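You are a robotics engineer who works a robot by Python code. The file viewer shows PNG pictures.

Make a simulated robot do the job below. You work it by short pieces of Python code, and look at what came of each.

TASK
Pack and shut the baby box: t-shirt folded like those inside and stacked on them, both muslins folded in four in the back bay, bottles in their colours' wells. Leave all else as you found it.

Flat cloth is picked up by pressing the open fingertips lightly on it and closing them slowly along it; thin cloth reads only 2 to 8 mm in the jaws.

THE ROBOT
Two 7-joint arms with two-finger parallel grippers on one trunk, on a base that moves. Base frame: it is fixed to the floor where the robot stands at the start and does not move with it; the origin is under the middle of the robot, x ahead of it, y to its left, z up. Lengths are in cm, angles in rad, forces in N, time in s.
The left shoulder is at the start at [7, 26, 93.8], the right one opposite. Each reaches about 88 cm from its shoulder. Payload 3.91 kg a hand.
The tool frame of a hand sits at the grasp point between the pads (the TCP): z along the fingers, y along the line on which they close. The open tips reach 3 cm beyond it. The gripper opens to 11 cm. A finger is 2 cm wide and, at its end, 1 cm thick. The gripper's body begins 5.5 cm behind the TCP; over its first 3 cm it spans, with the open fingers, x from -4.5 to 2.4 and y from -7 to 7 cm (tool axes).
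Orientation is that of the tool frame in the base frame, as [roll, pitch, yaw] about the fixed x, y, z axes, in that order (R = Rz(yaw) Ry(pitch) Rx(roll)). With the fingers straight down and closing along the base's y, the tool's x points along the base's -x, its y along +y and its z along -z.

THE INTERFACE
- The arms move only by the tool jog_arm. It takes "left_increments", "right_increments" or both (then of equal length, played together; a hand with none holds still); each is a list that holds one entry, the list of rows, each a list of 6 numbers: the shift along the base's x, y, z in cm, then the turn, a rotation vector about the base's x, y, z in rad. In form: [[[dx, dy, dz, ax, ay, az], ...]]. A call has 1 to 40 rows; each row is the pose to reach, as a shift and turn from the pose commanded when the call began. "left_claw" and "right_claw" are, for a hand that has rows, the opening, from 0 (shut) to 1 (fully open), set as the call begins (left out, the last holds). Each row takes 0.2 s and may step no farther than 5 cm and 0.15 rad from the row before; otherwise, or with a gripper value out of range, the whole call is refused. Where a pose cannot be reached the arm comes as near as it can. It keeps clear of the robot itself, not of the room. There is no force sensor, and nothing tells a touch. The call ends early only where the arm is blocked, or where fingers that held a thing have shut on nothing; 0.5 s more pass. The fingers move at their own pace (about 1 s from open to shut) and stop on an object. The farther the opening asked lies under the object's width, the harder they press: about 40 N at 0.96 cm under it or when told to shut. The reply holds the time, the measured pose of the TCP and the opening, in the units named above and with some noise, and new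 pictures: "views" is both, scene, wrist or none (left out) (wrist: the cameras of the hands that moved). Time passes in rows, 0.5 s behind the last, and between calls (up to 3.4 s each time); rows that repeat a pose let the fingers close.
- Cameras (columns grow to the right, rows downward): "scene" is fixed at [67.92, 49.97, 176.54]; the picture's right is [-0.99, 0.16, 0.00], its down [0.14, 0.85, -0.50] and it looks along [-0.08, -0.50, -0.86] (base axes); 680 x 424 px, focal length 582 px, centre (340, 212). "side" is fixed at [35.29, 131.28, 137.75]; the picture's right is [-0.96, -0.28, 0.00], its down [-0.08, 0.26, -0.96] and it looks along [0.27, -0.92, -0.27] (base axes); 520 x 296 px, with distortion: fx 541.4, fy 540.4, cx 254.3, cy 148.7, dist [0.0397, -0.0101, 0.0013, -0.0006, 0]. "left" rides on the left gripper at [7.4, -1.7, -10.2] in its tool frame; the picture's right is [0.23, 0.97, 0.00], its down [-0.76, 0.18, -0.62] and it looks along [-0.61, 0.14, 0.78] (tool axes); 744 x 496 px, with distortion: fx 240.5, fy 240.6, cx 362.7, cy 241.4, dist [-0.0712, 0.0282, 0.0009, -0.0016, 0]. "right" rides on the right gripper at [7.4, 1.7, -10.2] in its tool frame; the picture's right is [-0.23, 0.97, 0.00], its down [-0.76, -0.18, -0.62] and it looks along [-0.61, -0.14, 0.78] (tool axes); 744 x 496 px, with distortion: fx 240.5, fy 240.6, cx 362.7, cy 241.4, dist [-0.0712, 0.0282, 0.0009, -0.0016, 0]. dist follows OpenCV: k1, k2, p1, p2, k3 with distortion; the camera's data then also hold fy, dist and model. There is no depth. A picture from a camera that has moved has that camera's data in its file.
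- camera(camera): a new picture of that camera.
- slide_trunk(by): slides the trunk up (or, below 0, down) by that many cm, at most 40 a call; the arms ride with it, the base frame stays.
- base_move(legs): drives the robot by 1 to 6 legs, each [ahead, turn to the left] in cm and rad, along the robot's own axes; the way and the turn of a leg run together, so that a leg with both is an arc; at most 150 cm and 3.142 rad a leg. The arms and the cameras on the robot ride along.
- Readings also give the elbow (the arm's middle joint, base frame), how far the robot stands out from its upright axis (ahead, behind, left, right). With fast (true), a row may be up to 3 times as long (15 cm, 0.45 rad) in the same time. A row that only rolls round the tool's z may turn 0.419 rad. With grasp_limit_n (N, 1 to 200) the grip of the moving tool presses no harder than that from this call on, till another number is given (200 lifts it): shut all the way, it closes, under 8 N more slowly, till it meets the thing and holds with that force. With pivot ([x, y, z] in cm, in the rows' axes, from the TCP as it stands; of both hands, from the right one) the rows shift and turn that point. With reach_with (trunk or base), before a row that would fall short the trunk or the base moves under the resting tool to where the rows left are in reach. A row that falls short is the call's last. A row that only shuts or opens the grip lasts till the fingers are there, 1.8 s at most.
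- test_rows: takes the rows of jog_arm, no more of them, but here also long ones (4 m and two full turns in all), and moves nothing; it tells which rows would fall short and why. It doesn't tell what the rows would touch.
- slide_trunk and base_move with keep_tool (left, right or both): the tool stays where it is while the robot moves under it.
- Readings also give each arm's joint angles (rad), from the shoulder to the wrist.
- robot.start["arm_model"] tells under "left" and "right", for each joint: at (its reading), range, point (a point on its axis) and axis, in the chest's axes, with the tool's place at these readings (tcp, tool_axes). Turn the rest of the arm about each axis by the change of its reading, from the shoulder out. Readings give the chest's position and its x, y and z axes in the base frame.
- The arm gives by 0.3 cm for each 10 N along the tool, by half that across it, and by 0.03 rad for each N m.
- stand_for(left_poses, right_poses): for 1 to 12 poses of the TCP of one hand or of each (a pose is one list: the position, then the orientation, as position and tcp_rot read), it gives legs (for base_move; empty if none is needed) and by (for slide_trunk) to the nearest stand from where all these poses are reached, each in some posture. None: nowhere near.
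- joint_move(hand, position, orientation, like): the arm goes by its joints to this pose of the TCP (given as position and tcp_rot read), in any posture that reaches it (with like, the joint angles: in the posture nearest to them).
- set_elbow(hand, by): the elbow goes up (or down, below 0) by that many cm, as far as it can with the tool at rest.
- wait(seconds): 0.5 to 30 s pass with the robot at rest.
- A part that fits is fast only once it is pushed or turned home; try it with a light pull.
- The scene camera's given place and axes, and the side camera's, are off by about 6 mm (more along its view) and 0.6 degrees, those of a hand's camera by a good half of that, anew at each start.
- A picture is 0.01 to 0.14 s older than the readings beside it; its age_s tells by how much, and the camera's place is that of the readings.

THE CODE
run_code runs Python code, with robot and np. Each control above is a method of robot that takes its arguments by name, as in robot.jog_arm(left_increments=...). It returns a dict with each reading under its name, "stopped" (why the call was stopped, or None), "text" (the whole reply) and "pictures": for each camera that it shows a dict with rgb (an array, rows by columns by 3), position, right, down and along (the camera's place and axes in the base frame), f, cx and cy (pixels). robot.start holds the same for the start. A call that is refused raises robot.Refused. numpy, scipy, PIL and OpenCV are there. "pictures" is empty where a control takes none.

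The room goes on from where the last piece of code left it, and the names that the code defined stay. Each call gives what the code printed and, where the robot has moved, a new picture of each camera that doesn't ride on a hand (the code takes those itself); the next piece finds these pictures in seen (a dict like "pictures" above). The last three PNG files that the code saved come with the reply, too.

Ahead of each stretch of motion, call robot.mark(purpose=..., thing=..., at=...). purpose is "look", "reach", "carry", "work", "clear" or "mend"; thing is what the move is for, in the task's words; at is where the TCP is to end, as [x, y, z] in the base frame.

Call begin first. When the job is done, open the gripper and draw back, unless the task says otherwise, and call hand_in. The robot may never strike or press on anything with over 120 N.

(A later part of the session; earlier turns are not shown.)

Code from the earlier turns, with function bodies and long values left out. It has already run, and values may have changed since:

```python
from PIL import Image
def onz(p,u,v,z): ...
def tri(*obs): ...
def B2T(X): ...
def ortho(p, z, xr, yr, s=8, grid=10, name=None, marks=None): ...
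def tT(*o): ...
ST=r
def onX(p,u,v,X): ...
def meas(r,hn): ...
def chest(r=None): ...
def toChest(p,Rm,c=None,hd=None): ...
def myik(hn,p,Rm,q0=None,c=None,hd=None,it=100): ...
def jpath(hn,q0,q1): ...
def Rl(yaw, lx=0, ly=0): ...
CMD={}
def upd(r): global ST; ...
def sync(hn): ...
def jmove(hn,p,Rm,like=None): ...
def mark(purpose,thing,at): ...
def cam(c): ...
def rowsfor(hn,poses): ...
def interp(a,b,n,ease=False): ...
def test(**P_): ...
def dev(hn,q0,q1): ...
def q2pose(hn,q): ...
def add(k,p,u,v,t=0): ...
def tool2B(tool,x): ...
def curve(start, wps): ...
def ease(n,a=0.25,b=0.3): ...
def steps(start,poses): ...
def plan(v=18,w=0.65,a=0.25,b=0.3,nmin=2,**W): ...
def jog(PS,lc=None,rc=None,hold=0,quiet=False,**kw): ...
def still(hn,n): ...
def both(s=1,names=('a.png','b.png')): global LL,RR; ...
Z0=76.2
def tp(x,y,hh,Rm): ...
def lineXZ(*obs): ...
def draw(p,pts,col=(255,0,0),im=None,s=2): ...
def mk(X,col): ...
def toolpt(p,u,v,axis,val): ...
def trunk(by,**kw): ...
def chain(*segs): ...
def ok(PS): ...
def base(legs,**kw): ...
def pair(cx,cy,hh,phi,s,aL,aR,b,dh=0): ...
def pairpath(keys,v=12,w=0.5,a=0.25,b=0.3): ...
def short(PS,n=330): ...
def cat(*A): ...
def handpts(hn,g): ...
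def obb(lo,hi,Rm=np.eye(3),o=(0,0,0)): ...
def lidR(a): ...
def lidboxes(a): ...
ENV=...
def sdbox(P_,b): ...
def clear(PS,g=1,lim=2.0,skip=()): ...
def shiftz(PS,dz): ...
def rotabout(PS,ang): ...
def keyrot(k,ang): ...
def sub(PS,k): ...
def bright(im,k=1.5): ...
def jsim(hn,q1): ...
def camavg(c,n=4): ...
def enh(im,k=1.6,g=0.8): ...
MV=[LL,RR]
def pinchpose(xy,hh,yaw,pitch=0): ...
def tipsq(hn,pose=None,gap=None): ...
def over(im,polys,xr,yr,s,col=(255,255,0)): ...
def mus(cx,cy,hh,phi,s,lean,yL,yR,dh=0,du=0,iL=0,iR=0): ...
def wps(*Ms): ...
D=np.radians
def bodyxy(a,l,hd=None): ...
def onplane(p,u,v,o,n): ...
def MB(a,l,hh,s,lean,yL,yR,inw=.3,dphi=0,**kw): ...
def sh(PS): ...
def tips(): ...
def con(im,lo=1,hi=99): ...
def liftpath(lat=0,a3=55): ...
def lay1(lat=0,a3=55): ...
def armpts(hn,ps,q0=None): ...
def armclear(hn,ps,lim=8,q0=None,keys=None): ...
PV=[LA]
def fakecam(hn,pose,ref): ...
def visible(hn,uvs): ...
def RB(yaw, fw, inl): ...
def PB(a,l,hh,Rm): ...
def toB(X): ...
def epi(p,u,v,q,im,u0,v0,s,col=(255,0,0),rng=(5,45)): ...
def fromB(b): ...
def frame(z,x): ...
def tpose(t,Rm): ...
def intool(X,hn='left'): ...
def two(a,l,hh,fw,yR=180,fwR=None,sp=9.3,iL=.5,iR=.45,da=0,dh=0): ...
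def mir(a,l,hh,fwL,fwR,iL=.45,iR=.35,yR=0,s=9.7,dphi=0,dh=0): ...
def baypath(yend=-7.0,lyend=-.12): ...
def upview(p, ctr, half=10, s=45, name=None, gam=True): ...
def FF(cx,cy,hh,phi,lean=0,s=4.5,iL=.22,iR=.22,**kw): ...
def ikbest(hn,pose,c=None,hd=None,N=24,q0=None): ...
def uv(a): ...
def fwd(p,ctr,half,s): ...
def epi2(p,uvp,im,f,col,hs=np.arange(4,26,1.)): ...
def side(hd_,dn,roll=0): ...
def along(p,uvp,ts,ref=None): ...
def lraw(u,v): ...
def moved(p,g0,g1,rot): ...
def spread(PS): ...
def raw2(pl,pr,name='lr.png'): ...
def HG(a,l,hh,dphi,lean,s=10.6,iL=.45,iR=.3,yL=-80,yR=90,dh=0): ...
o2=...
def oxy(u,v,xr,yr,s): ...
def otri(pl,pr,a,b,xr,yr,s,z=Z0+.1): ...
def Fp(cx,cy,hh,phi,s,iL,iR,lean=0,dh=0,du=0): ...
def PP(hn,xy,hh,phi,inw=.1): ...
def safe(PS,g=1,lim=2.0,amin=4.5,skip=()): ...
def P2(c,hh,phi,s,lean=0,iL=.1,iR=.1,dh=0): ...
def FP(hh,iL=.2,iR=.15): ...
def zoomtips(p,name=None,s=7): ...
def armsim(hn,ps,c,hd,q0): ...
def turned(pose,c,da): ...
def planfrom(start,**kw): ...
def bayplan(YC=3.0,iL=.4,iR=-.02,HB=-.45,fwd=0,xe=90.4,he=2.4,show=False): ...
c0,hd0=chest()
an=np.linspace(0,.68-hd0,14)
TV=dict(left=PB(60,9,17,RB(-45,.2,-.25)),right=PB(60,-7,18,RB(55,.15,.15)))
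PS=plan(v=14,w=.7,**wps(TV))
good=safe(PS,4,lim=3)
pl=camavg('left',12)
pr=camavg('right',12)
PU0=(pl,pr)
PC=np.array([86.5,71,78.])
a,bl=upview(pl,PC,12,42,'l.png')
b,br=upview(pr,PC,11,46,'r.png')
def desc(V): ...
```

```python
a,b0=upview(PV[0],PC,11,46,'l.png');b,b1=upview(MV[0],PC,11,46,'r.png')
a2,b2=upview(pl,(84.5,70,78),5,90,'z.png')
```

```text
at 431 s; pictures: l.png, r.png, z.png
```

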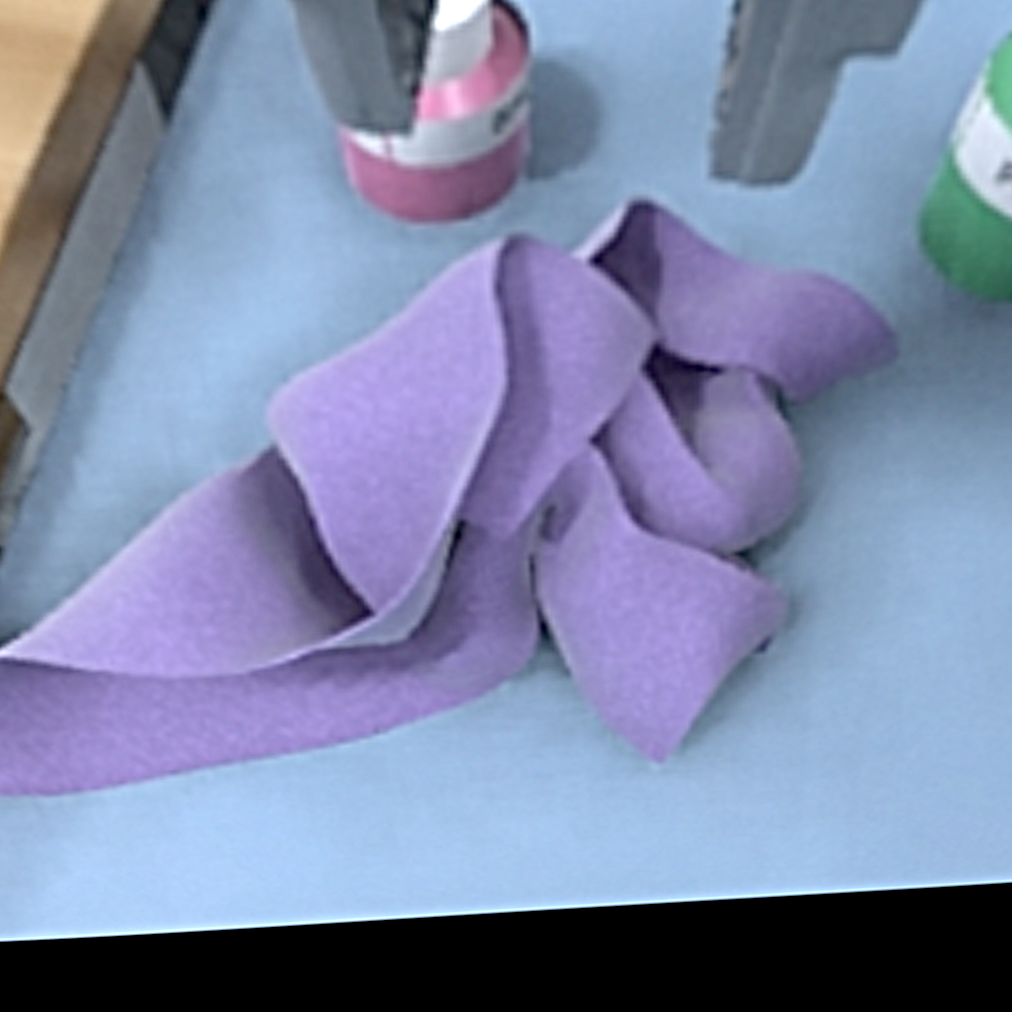

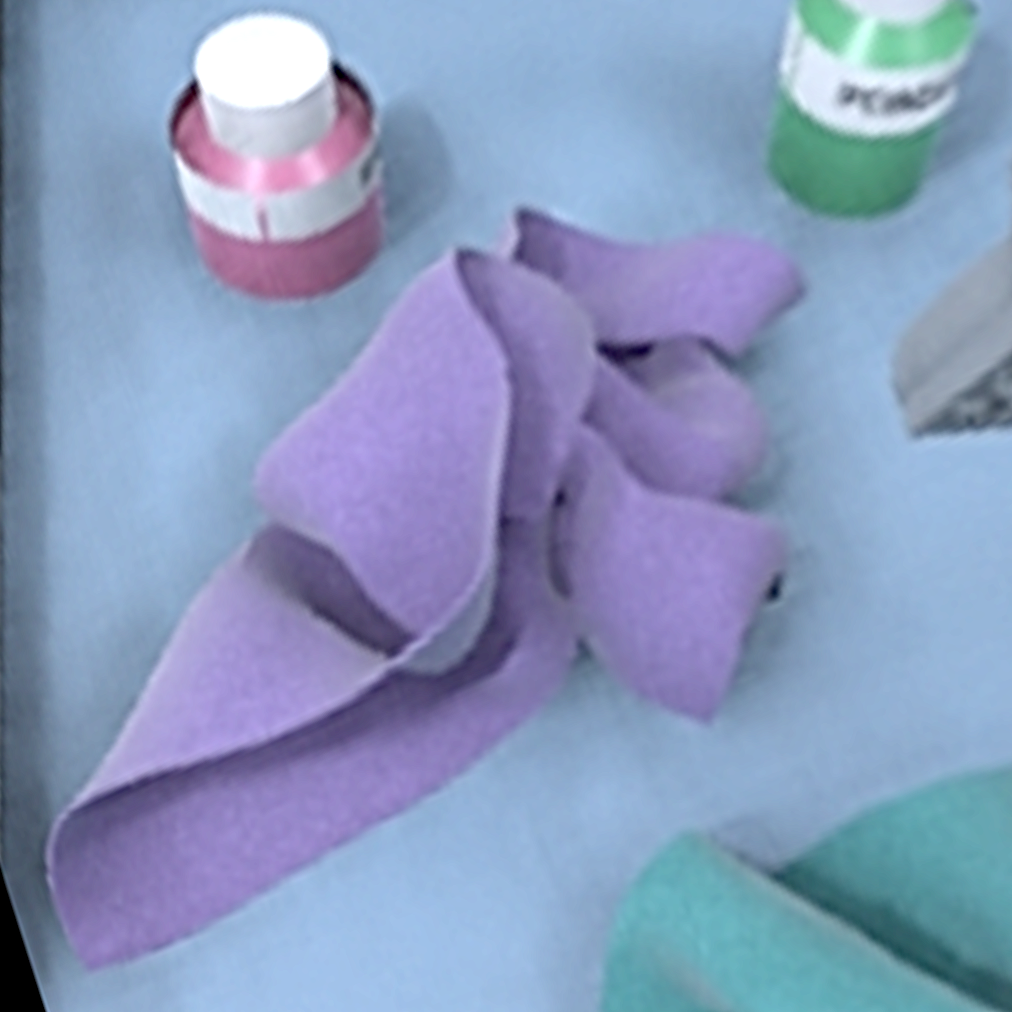

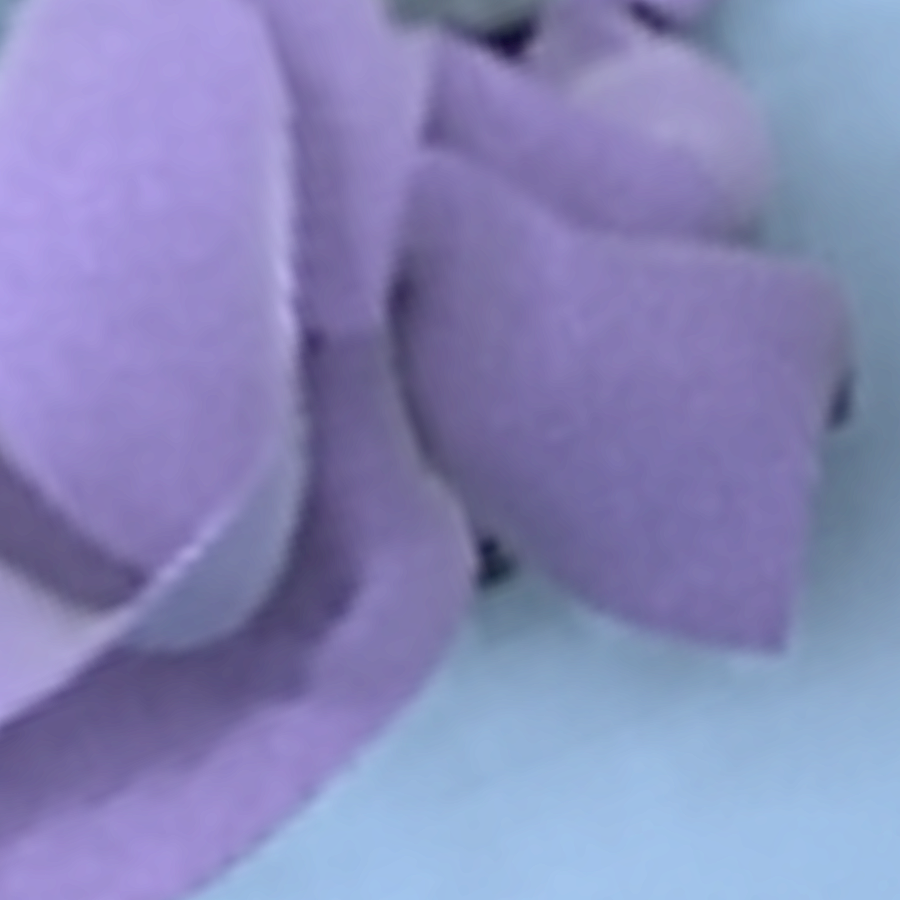

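```python
P0,P1=PV[0],MV[0]
pts={}
def T_(nm,*o):
    X,e=tT(*o);pts[nm]=X;print(nm,X,e)
T_('K1',(pl,*bl(115,930)),(P1,*b1(88,968)))
T_('curl',(pl,*bl(95,778)),(P1,*b1(65,815)),(P0,*b0(0,655)))
T_('valley',(pl,*bl(420,615)),(P1,*b1(418,640)),(P0,*b0(375,612)))
T_('top',(pl,*bl(435,273)),(P1,*b1(457,252)),(P0,*b0(508,237)),(pr,*br(735,385)))
T_('K2',(pl,*bl(568,362)),(P1,*b1(598,348)),(P0,*b0(655,343)),(pr,*br(720,582)))
T_('K3',(pl,*bl(722,668)),(P1,*b1(708,720)),(P0,*b0(660,762)),(pr,*br(305,718)))
T_('K3curl',(pl,*bl(762,505)),(P1,*b1(785,535)),(P0,*b0(785,600)),(pr,*br(448,805)))
T_('K3top',(pl,*bl(565,420)),(P1,*b1(588,428)),(P0,*b0(595,445)),(pr,*br(470,560)))
T_('K4',(pl,*bl(748,308)),(P1,*b1(803,288)),(P0,*b0(897,352)),(pr,*br(823,897)))
T_('K4fold',(pl,*bl(498,253)),(P1,*b1(520,210)),(P0,*b0(640,200)),(pr,*br(925,575)))
T_('K4b',(pl,*bl(695,365)),(P1,*b1(737,357)),(P0,*b0(790,400)),(pr,*br(727,795)))
T_('bend',(pl,*bl(575,615)),(P1,*b1(578,640)),(P0,*b0(538,630)),(pr,*br(375,578)))
T_('join',(pl,*bl(540,500)),(P1,*b1(548,515)),(P0,*b0(528,530)))
T_('mid',(pl,*bl(497,440)),(P1,*b1(508,430)),(P0,*b0(490,430)),(pr,*br(545,378)))
def L_(*k): return round(sum(np.linalg.norm(pts[a]-pts[b]) for a,b in zip(k,k[1:])),1)
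print('K1-top-K2',L_('K1','curl','valley','mid','top','K2'),'K1-bend-K2',L_('K1','bend','join','K2'),'K1-bend-K3',L_('K1','bend','join','K3'))
```

```text
K1 [78.  80.4 77.9] [0.17, 0.17]
curl [81.2 80.7 77.9] [0.18, 0.23, 0.06]
valley [83.7 73.4 77.9] [0.21, 0.09, 0.13]
top [91.  71.6 81.4] [0.07, 0.29, 0.21, 0.09]
K2 [90.6 68.4 78.4] [0.21, 0.46, 0.27, 0.43]
K3 [82.1 67.  75.7] [0.31, 0.47, 0.18, 0.11]
K3curl [85.6 64.7 77. ] [0.2, 0.28, 0.24, 0.28]
K3top [86.6 69.1 80.2] [0.44, 0.17, 0.55, 1.1]
K4 [92.5 62.6 77. ] [0.07, 0.25, 0.13, 0.06]
K4fold [95.3 69.2 78. ] [0.07, 0.14, 0.06, 0.08]
K4b [90.9 64.8 76.8] [0.12, 0.31, 0.24, 0.08]
bend [83.8 69.9 76.9] [0.05, 0.2, 0.39, 0.18]
join [85.5 70.3 79.1] [0.05, 0.08, 0.04]
mid [86.7 71.3 80.9] [0.55, 0.44, 0.03, 0.88]
K1-top-K2 24.4 K1-bend-K2 20.3 K1-bend-K3 20.7
at 431 s; pictures: none, as the robot has not moved
```

```python
e_=uv(D(-63));n_=uv(D(27));K1=np.array([78.3,80.3])
c1=K1+3.1*e_+1.5*n_;print(c1)
La=pinchpose(c1-1.0*n_,6,D(27),.25);Ra=pinchpose((84,65.5),8,D(60),.15)
PS=plan(v=10,left=[La],right=[Ra]);good=safe(PS,4.2,lim=3,skip=('purple',))
PS_=planfrom(dict(left=La),v=5,left=[pinchpose(c1,-.4,D(27),.2)]);clear(PS_,4.2,lim=3,skip=('purple',));print(ikbest('left',PS_['left'][-1])[:2])
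if good:
    mark('reach','purple muslin corner',PS_['left'][-1][0]);jog(PS)
    pl=camavg('left',8);pr=camavg('right',8);PU1=(pl,pr)
    a,bl=upview(pl,(81,77,77),8,60,'l.png');b,br=upview(pr,(85,68,77.5),8,60,'r.png')
```

```text
[81.04388034 78.21886552]
8 OK
clear: {'hands': (2.3, 8.0)}
  left arm clear (10.6, 'bluecap', 8) q [ 1.2   0.13 -1.65  0.96 -1.03 -0.36  2.1 ]
  right arm clear (13.5, 'wall', 1) q [ 1.22 -0.   -1.63  0.96 -1.19 -0.33  2.11]
clear: {('left', 'table2'): (0.6, 9.0, (-0.6, 3.0, -1.0))}
(0.38, array([ 0.88, -0.02, -0.77,  0.53, -0.8 , -0.88,  1.12]))
left at [79.46 77.43 85.34] err [-0.03  0.01  0.  ] [ 0.002 -0.    -0.   ] gap 4.16 q [ 1.25  0.13 -1.78  0.99 -0.98 -0.28  2.19]
right at [83.77 65.09 87.32] err [-0.01 -0.03  0.01] [-0.004  0.004 -0.   ] gap 4.22 q [ 1.2  -0.   -1.58  0.95 -1.21 -0.37  2.08]
chest z 132.89 t 433.3
at 433 s; pictures: scene, side, l.png, r.png
```

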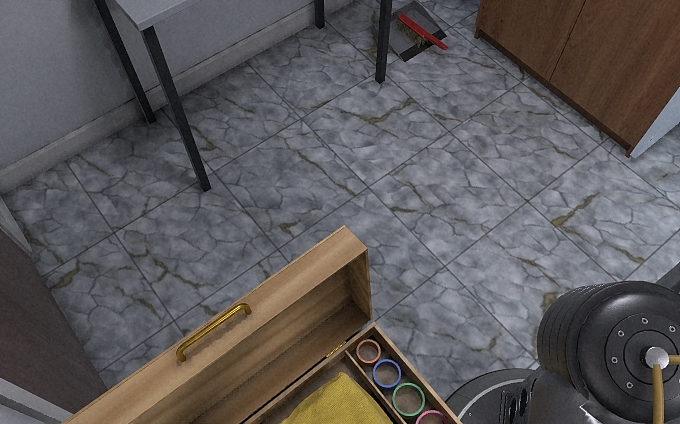

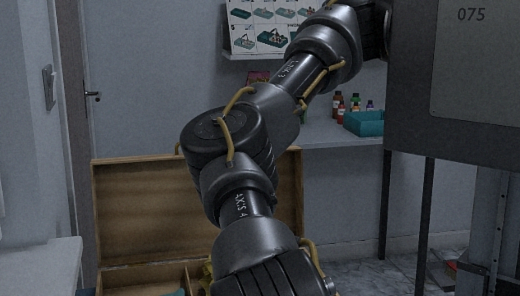

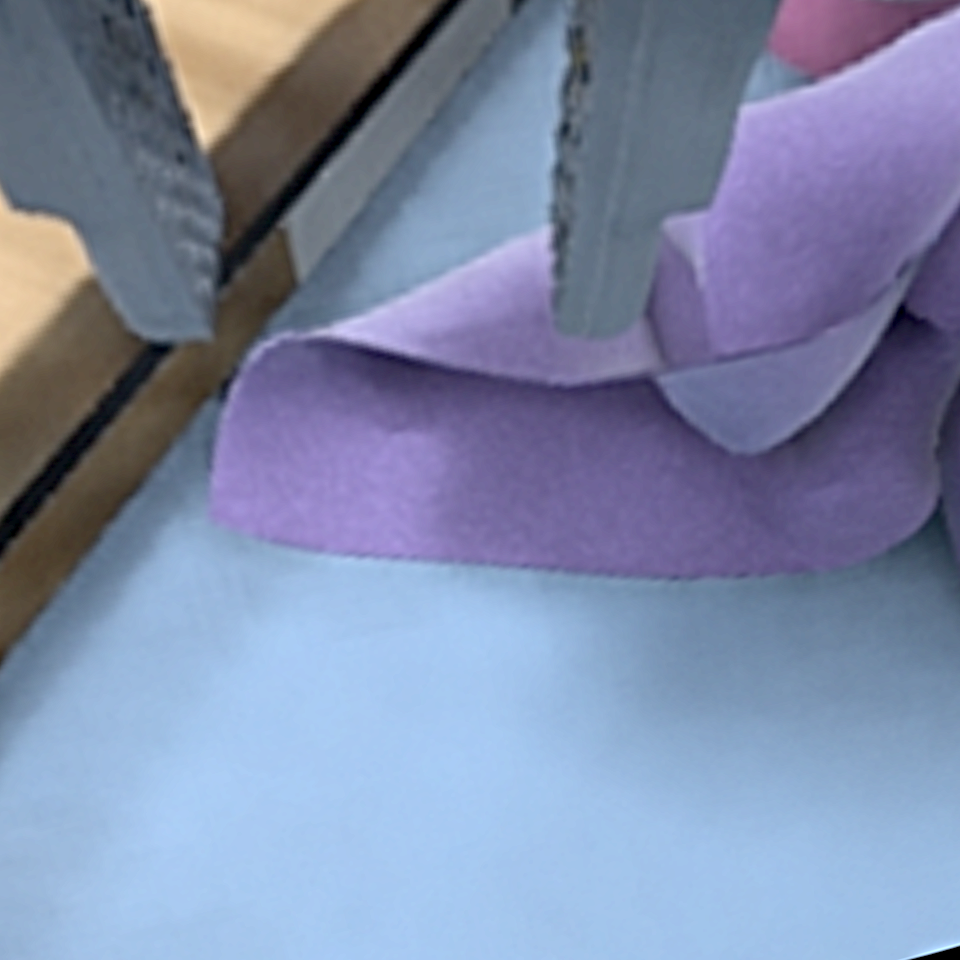

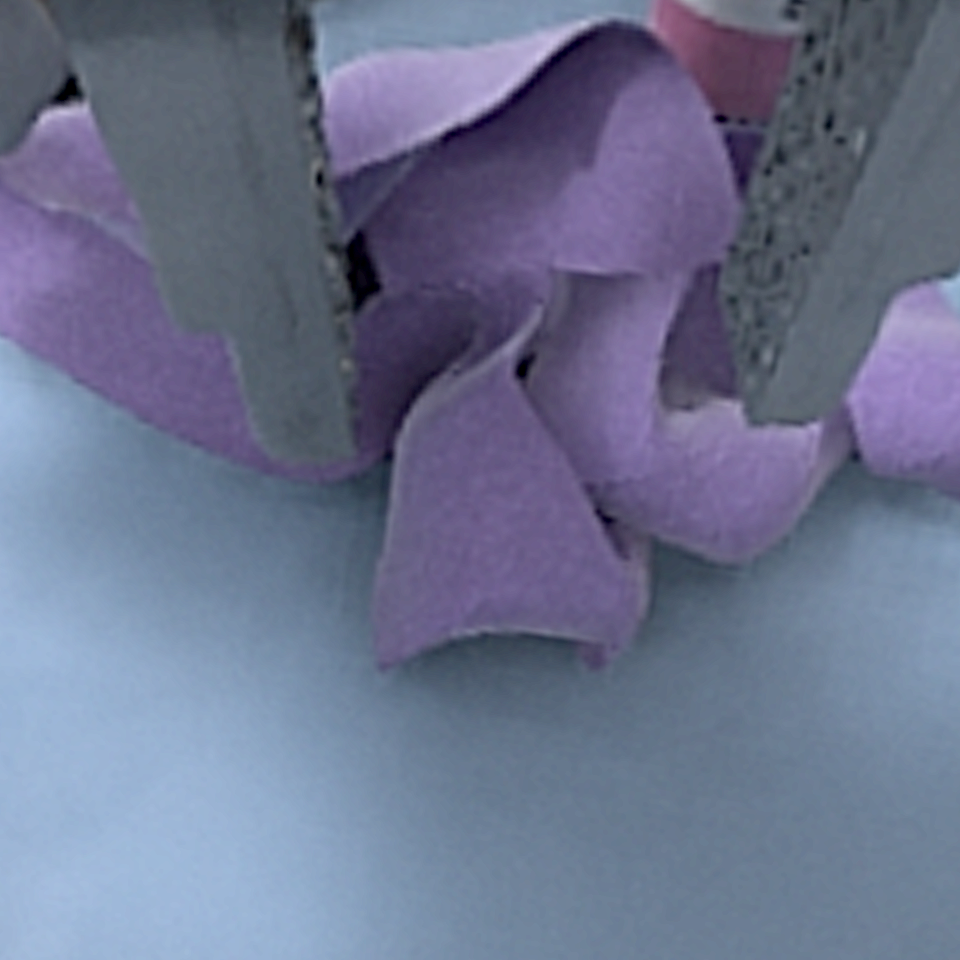

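```python
print('K1',tT((pl,*bl(212,520)),(PU0[0],*upview(PU0[0],PC,12,42)[1](115,930)),(P1,*b1(88,968))))
print('curl',tT((pl,*bl(290,335)),(PU0[0],*upview(PU0[0],PC,12,42)[1](100,772))))
print('dip',tT((pl,*bl(745,452)),(PU0[0],*upview(PU0[0],PC,12,42)[1](440,650))))
xr,yr,s=(74,88),(70,85),60
im=enh(ortho(pl,Z0+.1,xr,yr,s=s,grid=2))
pose=pinchpose(c1,-.4,D(27),.2);over(im,tipsq('left',pose,4.2),xr,yr,s);Image.fromarray(im).save('o.png')
```

```text
K1 (array([78.3, 80.5, 77.1]), [0.02, 0.19, 0.17])
curl (array([81.1, 80.5, 78.7]), [0.04, 0.04])
dip (array([83.2, 73.2, 77.5]), [0.01, 0.01])
at 433 s; pictures: o.png
```

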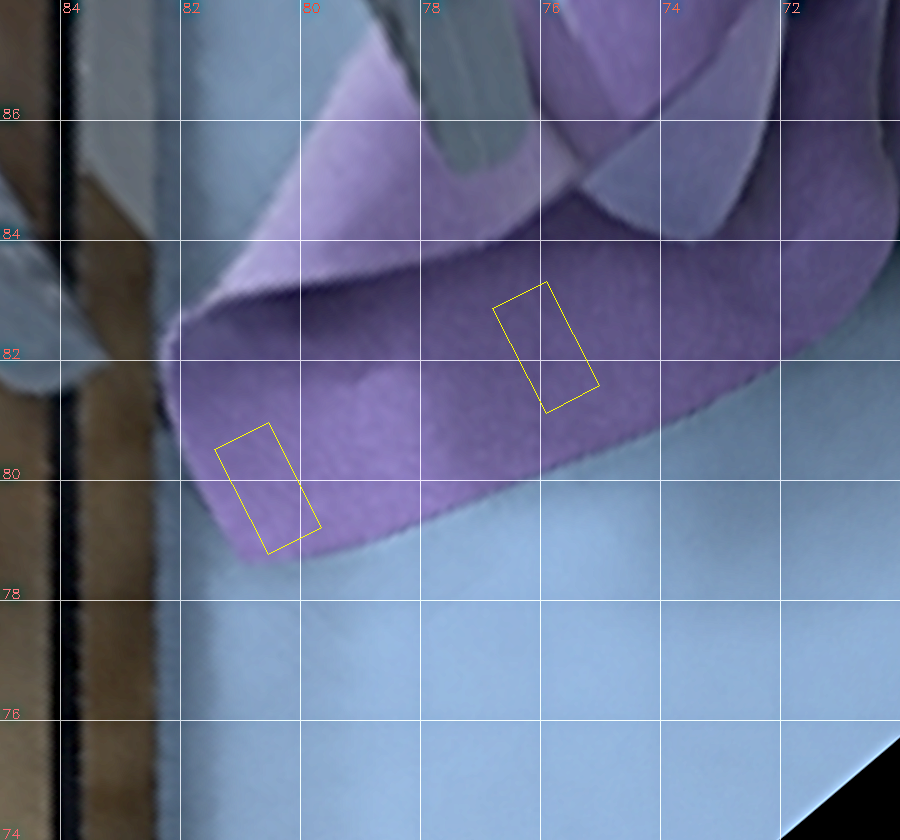

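```python
c1=np.array([80.75,78.0]);y1=D(21)
PS=plan(v=5,left=[pinchpose(c1-.5*uv(y1),2,y1,.2),pinchpose(c1,-.42,y1,.18)])
if safe(PS,4.2,lim=3,skip=('purple',)):
    jog(PS)
    pl=camavg('left',3);z1=zoomtips(pl)
    jog(dict(left=[CMD['left']]),lc=0,grasp_limit_n=7.8)
    pl=camavg('left',4);pr=camavg('right',4);Image.fromarray(np.vstack([z1[:500],zoomtips(pl)[:500]])).save('z.png');raw2(pl,pr)
```

```text
9 OK
clear: {('left', 'table2'): (0.6, 9.0, (-0.6, 3.0, -1.0))}
  left arm clear (6.5, 'bluecap', 9) q [ 1.1  -0.1  -1.68  0.36 -0.93 -0.13  1.69]
left at [80.26 77.77 79.28] err [ 0.01 -0.04  0.38] [-0.    -0.003 -0.001] gap 4.16 q [ 1.15 -0.08 -1.92  0.47 -0.88  0.01  1.91]
chest z 132.9 t 435.6
left at [80.34 77.88 79.28] err [0.09 0.07 0.38] [-0.003 -0.003  0.   ] gap 0.22 q [ 1.15 -0.09 -1.92  0.45 -0.89  0.02  1.9 ]
chest z 132.89 t 438.5
at 439 s; pictures: scene, side, z.png, lr.png
```

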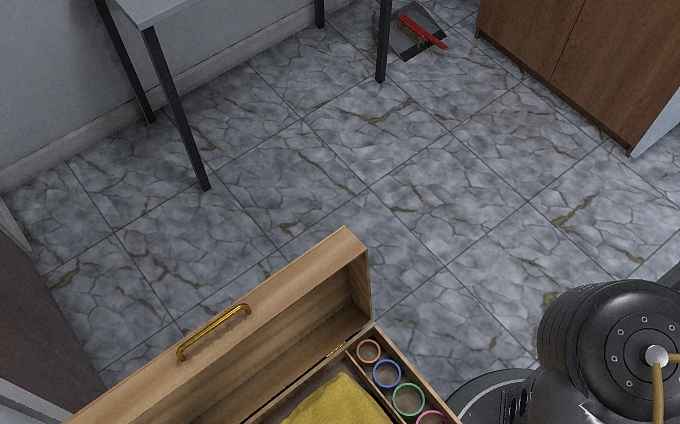

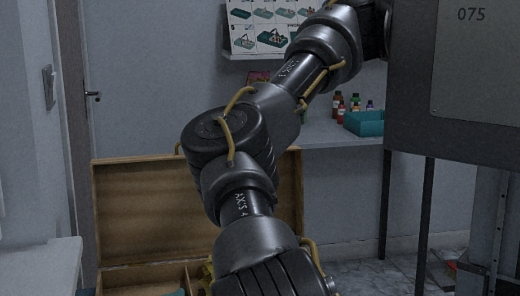

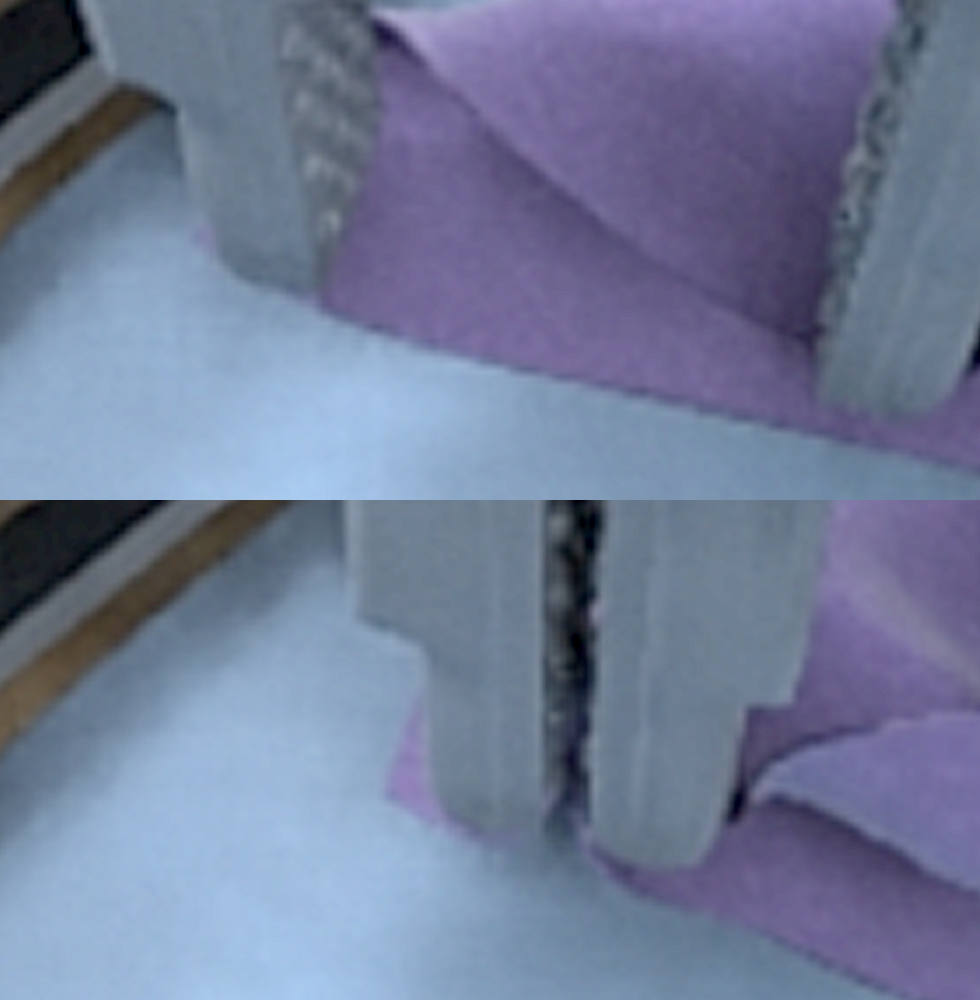

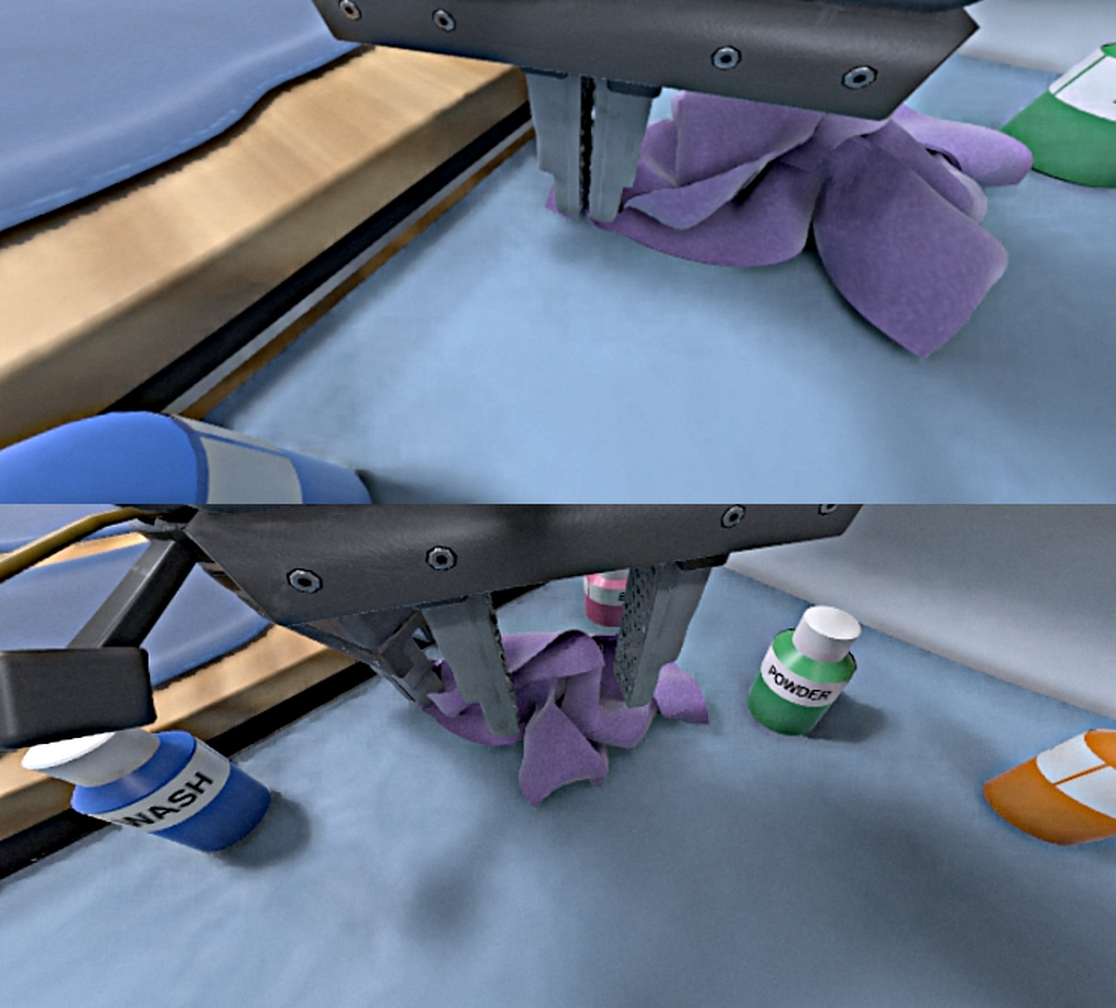

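```python
pl=camavg('left',8);pr=camavg('right',8)
ctr=np.array([83,67.5,77.5])
a,bl=upview(pl,ctr,6,56);b,br=upview(pr,ctr,6,56);Image.fromarray(np.hstack([a,b])).save('z.png')
o2(pl,pr,(77,91),(60,75),42,z=Z0+1,grid=2)
```

```text
at 439 s; pictures: z.png, o.png
```

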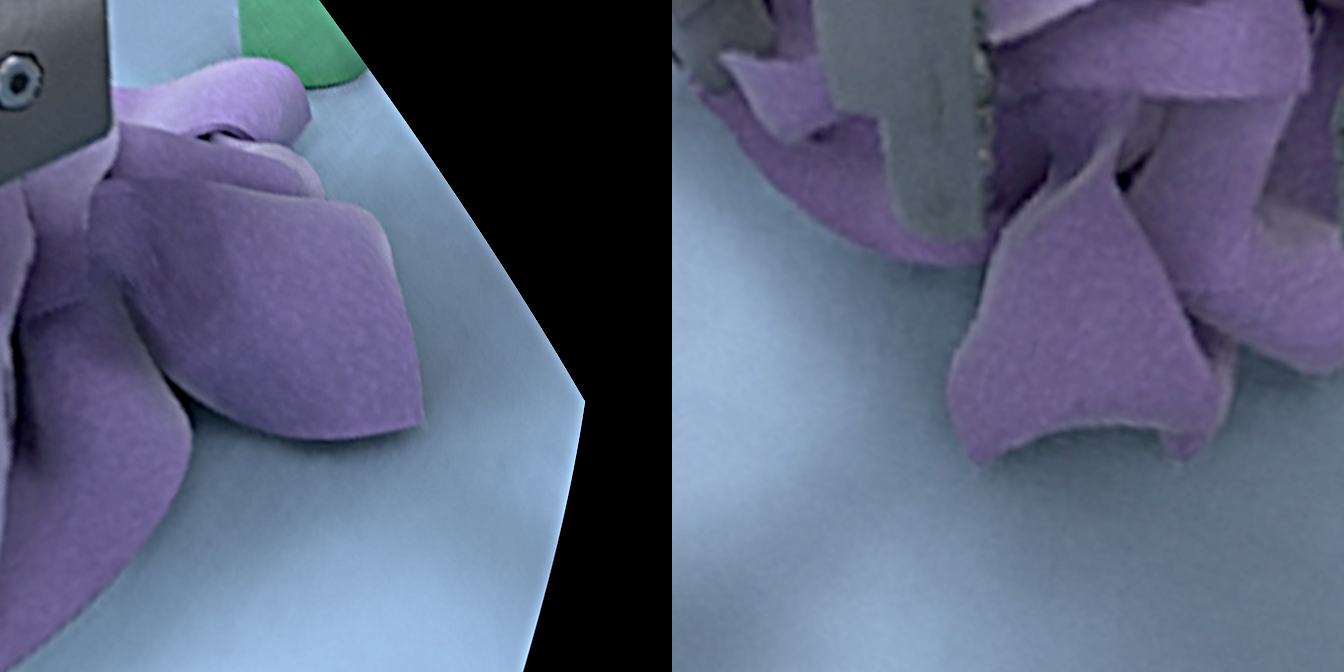

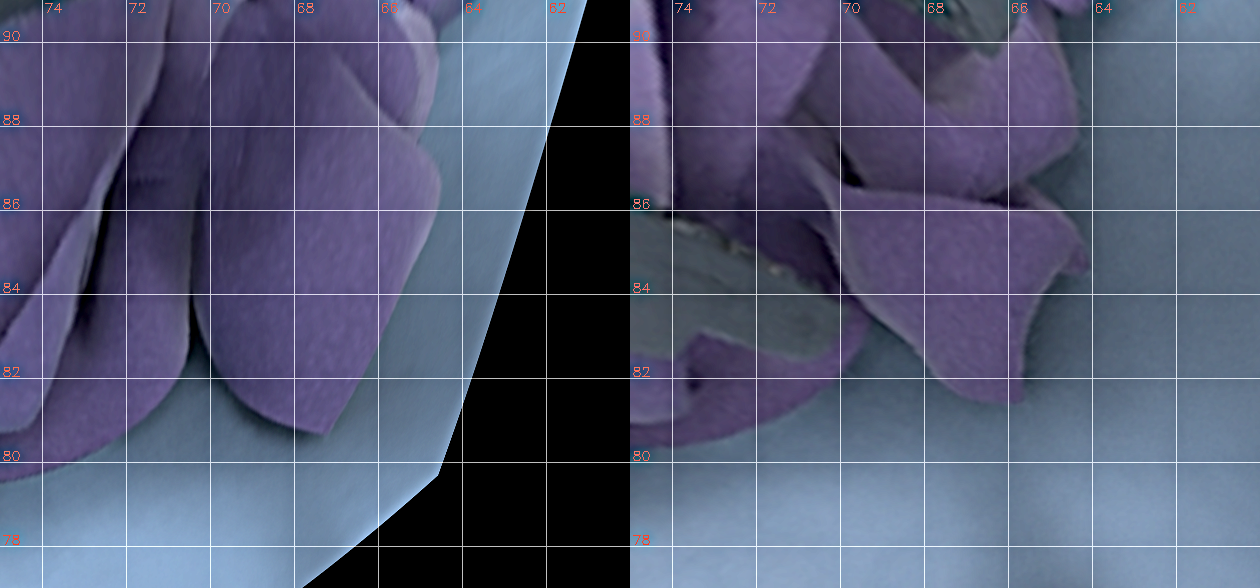

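```python
def match(pa,ba,A_,pb,bb,B_,n=60):
    B_=np.array(B_,float);t=np.r_[0,np.cumsum(np.linalg.norm(np.diff(B_,axis=0),axis=1))];ts=np.linspace(0,t[-1],n)
    Bs=np.stack([np.interp(ts,t,B_[:,0]),np.interp(ts,t,B_[:,1])],1);out=[]
    for a in A_:
        rs=[tri((pa,*ba(*a)),(pb,*bb(*b))) for b in Bs];i=int(np.argmin([max(r[1]) for r in rs]));X=B2T(rs[i][0]);out.append(X);print(a,Bs[i].round(0),X.round(1),'h %.1f'%(X[2]-Z0),rs[i][1])
    return np.array(out)
print(tT((pl,*bl(422,425)),(pr,*br(308,465))))
arch=match(pl,bl,[(415,365),(405,310),(393,265),(383,232)],pr,br,[(308,465),(345,440),(380,427),(415,423),(450,424),(485,430),(520,425)])
ridge=match(pl,bl,[(350,203),(280,195),(200,180),(130,178)],pr,br,[(545,400),(540,370),(500,295),(465,230),(440,170)])
for a in [(380,433),(330,440),(240,422),(175,385)]: print(a,B2T(onz(pl,*bl(*a),Z0+.15)).round(1))
print('foot',B2T(onz(pr,*br(510,462),Z0+.1)).round(1))
```

```text
(array([81.8, 66.3, 75.6]), [0.05, 0.05])
(415, 365) [353. 437.] [82.6 66.  76.5] h 0.3 [0.0, 0.0]
(405, 310) [419. 423.] [83.6 65.6 76.9] h 0.7 [0.0, 0.0]
(393, 265) [520. 425.] [85.3 64.8 76.7] h 0.5 [0.0, 0.0]
(383, 232) [520. 425.] [85.3 64.7 77.3] h 1.1 [0.28, 0.28]
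(350, 203) [522. 336.] [85.6 65.6 78.3] h 2.1 [0.01, 0.01]
(280, 195) [473. 245.] [85.5 67.2 79. ] h 2.8 [0.0, 0.0]
(200, 180) [440. 170.] [85.7 68.6 79.6] h 3.4 [0.12, 0.12]
(130, 178) [440. 170.] [86.2 69.4 79.2] h 3.0 [0.62, 0.62]
(380, 433) [81.5 67.5 76.4]
(330, 440) [81.8 68.3 76.4]
(240, 422) [83.  69.5 76.4]
(175, 385) [84.5 70.1 76.4]
foot [84.9 64.4 76.3]
at 439 s; pictures: none, as the robot has not moved
```

```python
Lk=tp(80.3,77.5,4.5,Rl(D(10),.2,-.45))
c3=np.array([83.0,67.25]);y3=D(19)
Rk0=pinchpose(c3-[.6,.2],4,y3,.12);Rk=pinchpose(c3,-.15,y3,.1)
PS=chain(dict(v=7,w=.5,left=[Lk],right=[pinchpose((83,66),6,D(35),.12)]),dict(v=6,w=.5,left=[Lk],right=[Rk0,Rk]))
safe(PS,dict(left=.2,right=5),lim=3,skip=('purple',))
```

```text
18 OK
clear: {('left', 'table2'): (2.3, 2.0, (-0.6, 1.0, -1.0)), 'hands': (2.7, 1.0)}
  left arm clear (6.6, 'bluecap', 1) q [ 1.21 -0.04 -2.42  0.32 -0.43  0.98  2.11]
  right arm clear (7.1, 'purple', 18) q [ 0.96 -0.26 -0.89  0.27 -0.83 -0.89  1.84]
at 439 s; pictures: scene, side
```

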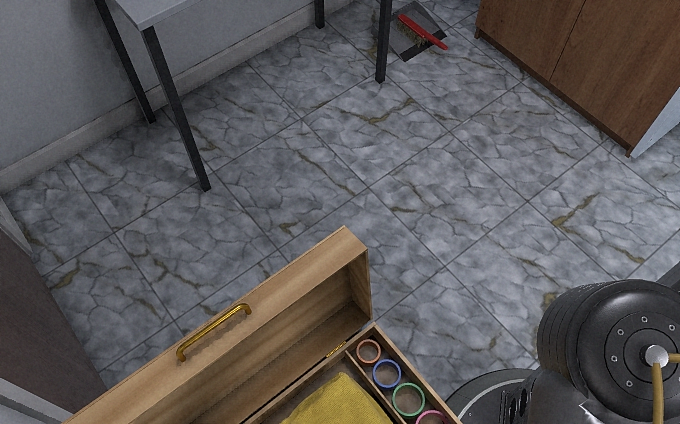

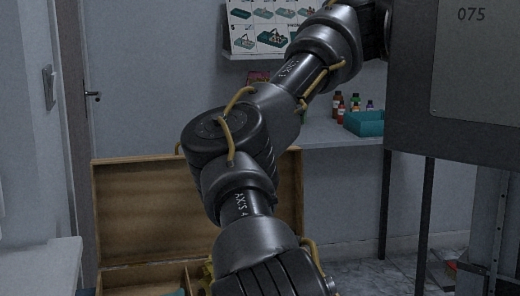

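```python
Lk=tp(80.0,77.3,4.5,Rl(D(10),.3,-.38))
PS=plan(v=7,w=.5,left=[Lk],right=[pinchpose((82.3,66.8),5,D(24),.22)])
if safe(PS,dict(left=.2,right=4.2),lim=3,skip=('purple',)):
    mark('reach','purple muslin corner',Rk[0]);jog(PS,lc=0,grasp_limit_n=25)
    pl=camavg('left',6);pr=camavg('right',6);raw2(pl,pr)
    a,bl=upview(pl,ctr,6,56);b,br=upview(pr,ctr,6,56);Image.fromarray(np.hstack([a,b])).save('z.png')
    xr,yr,s=(77,91),(60,75),42
    o2(pl,pr,xr,yr,s,z=Z0+.2,grid=2,pa=tipsq('right',pinchpose(c3,-.15,y3,.22),4.6))
```

```text
9 OK
clear: {('left', 'table2'): (2.4, 2.0, (-0.6, 1.0, -1.0)), 'hands': (2.5, 1.0)}
  left arm clear (6.6, 'bluecap', 2) q [ 1.18  0.09 -1.75  0.49 -0.91  0.44  1.55]
  right arm clear (12.0, 'purple', 9) q [ 1.04 -0.12 -1.3   0.77 -1.21 -0.78  2.49]
left at [79.11 78.41 83.41] err [-0.03  0.02  0.05] [ 0.     0.005 -0.003] gap 0.26 q [ 1.2   0.11 -1.83  0.56 -0.85  0.46  1.64]
right at [81.74 66.52 84.38] err [ 0.03 -0.02  0.05] [-0.003  0.004  0.   ] gap 4.22 q [ 1.11 -0.13 -1.51  0.79 -1.2  -0.59  2.63]
chest z 132.86 t 440.9
at 441 s; pictures: scene, side, lr.png, z.png, o.png
```

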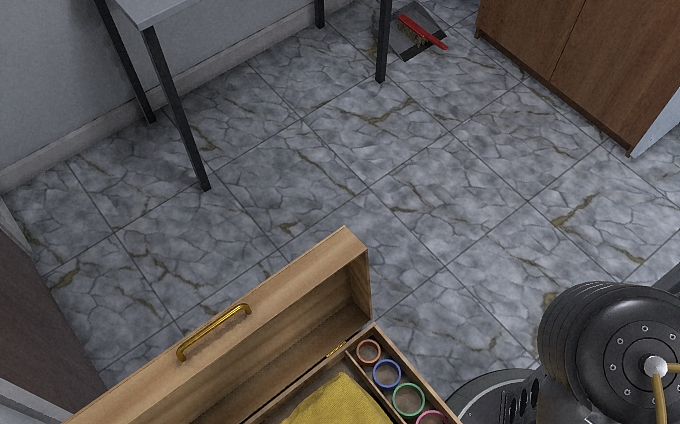

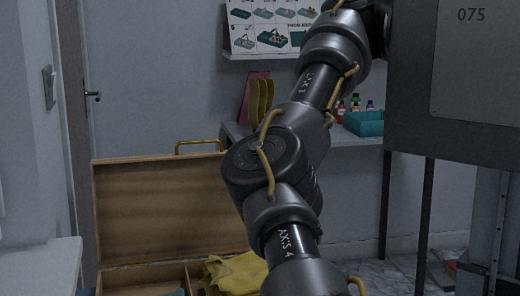

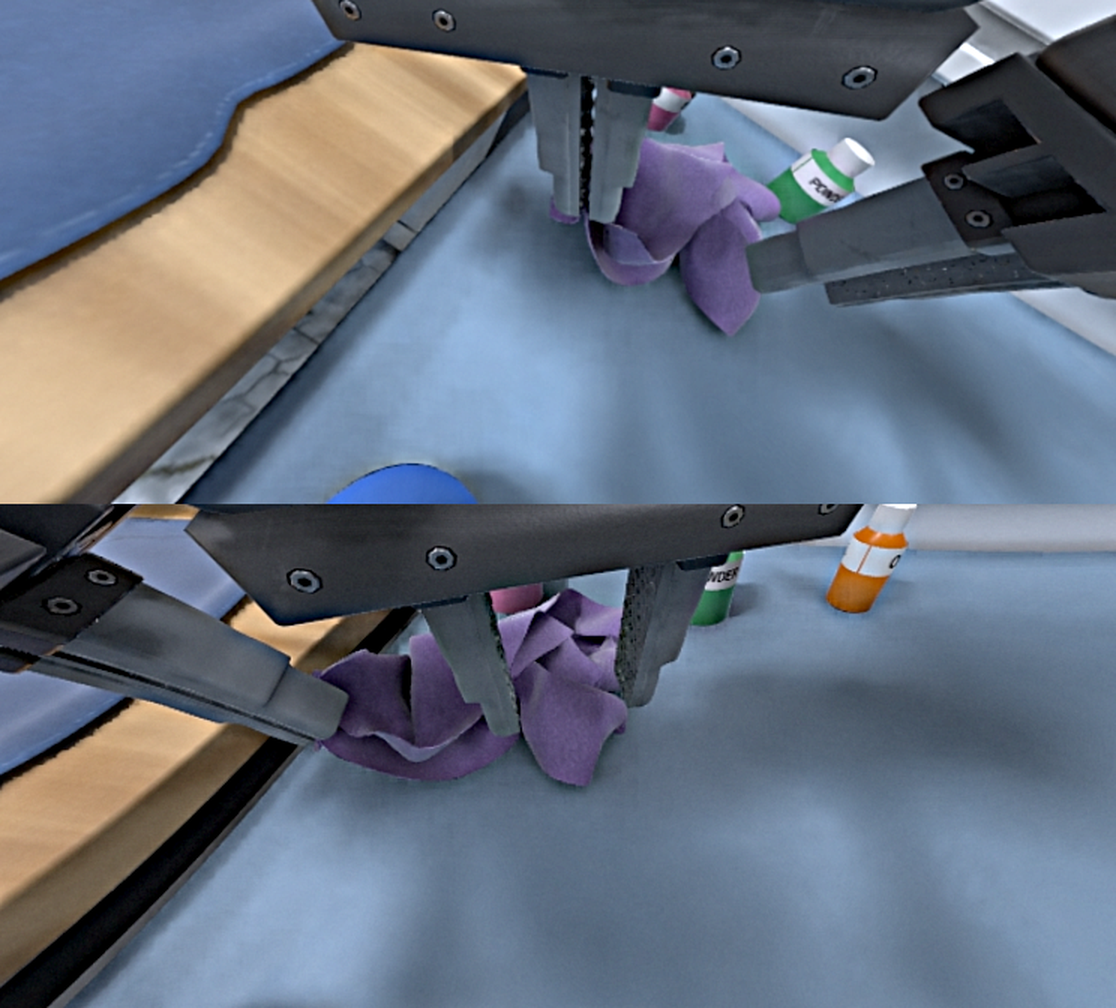

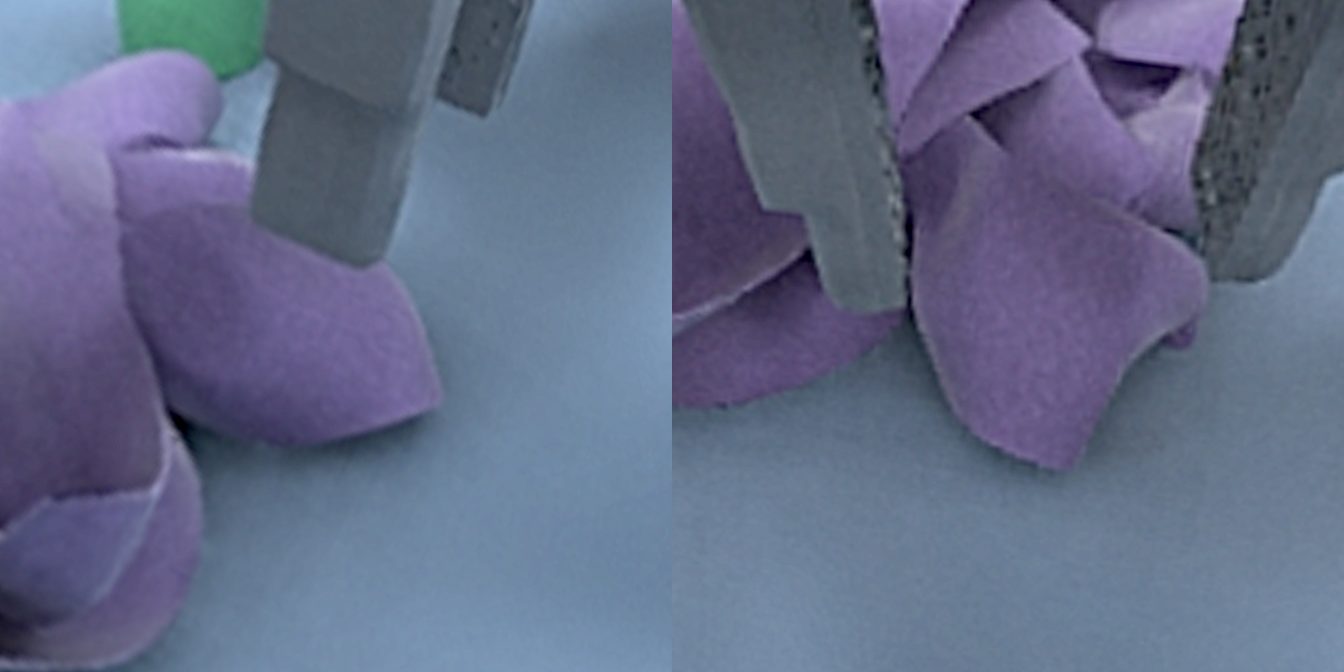

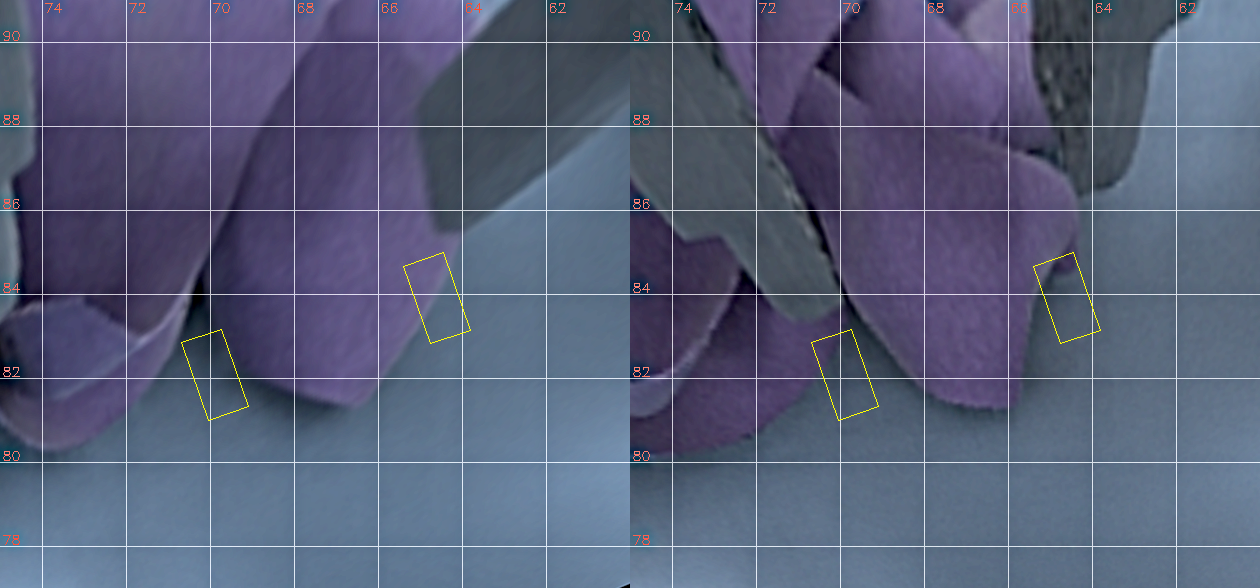

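```python
c3=np.array([83.15,66.85]);y3=D(24)
PS=plan(v=5,right=[pinchpose(c3-.3*uv(y3),2.5,y3,.2),pinchpose(c3,-.3,y3,.18)])
if safe(dict(right=PS['right'],left=[CMD['left']]*len(PS['right'])),dict(left=.2,right=4.2),lim=3,skip=('purple',)):
    jog(PS)
    pr=camavg('right',3);z1=zoomtips(pr)
    pl=camavg('left',4);a,bl=upview(pl,ctr,6,42)
    Image.fromarray(np.hstack([z1[:504],a])).save('z.png')
```

```text
8 OK
clear: {'hands': (4.5, 1.0)}
  right arm clear (6.8, 'purple', 8) q [ 0.98 -0.19 -1.24  0.47 -0.98 -0.72  2.15]
  left arm clear (8.1, 'bluecap', 8) q [ 1.18  0.1  -1.78  0.53 -0.89  0.44  1.58]
right at [82.62 66.64 79.17] err [-0.04  0.01  0.15] [-0.     0.002 -0.   ] gap 4.22 q [ 1.05 -0.24 -1.55  0.42 -1.02 -0.46  2.36]
chest z 132.87 t 442.8
at 443 s; pictures: scene, side, z.png
```

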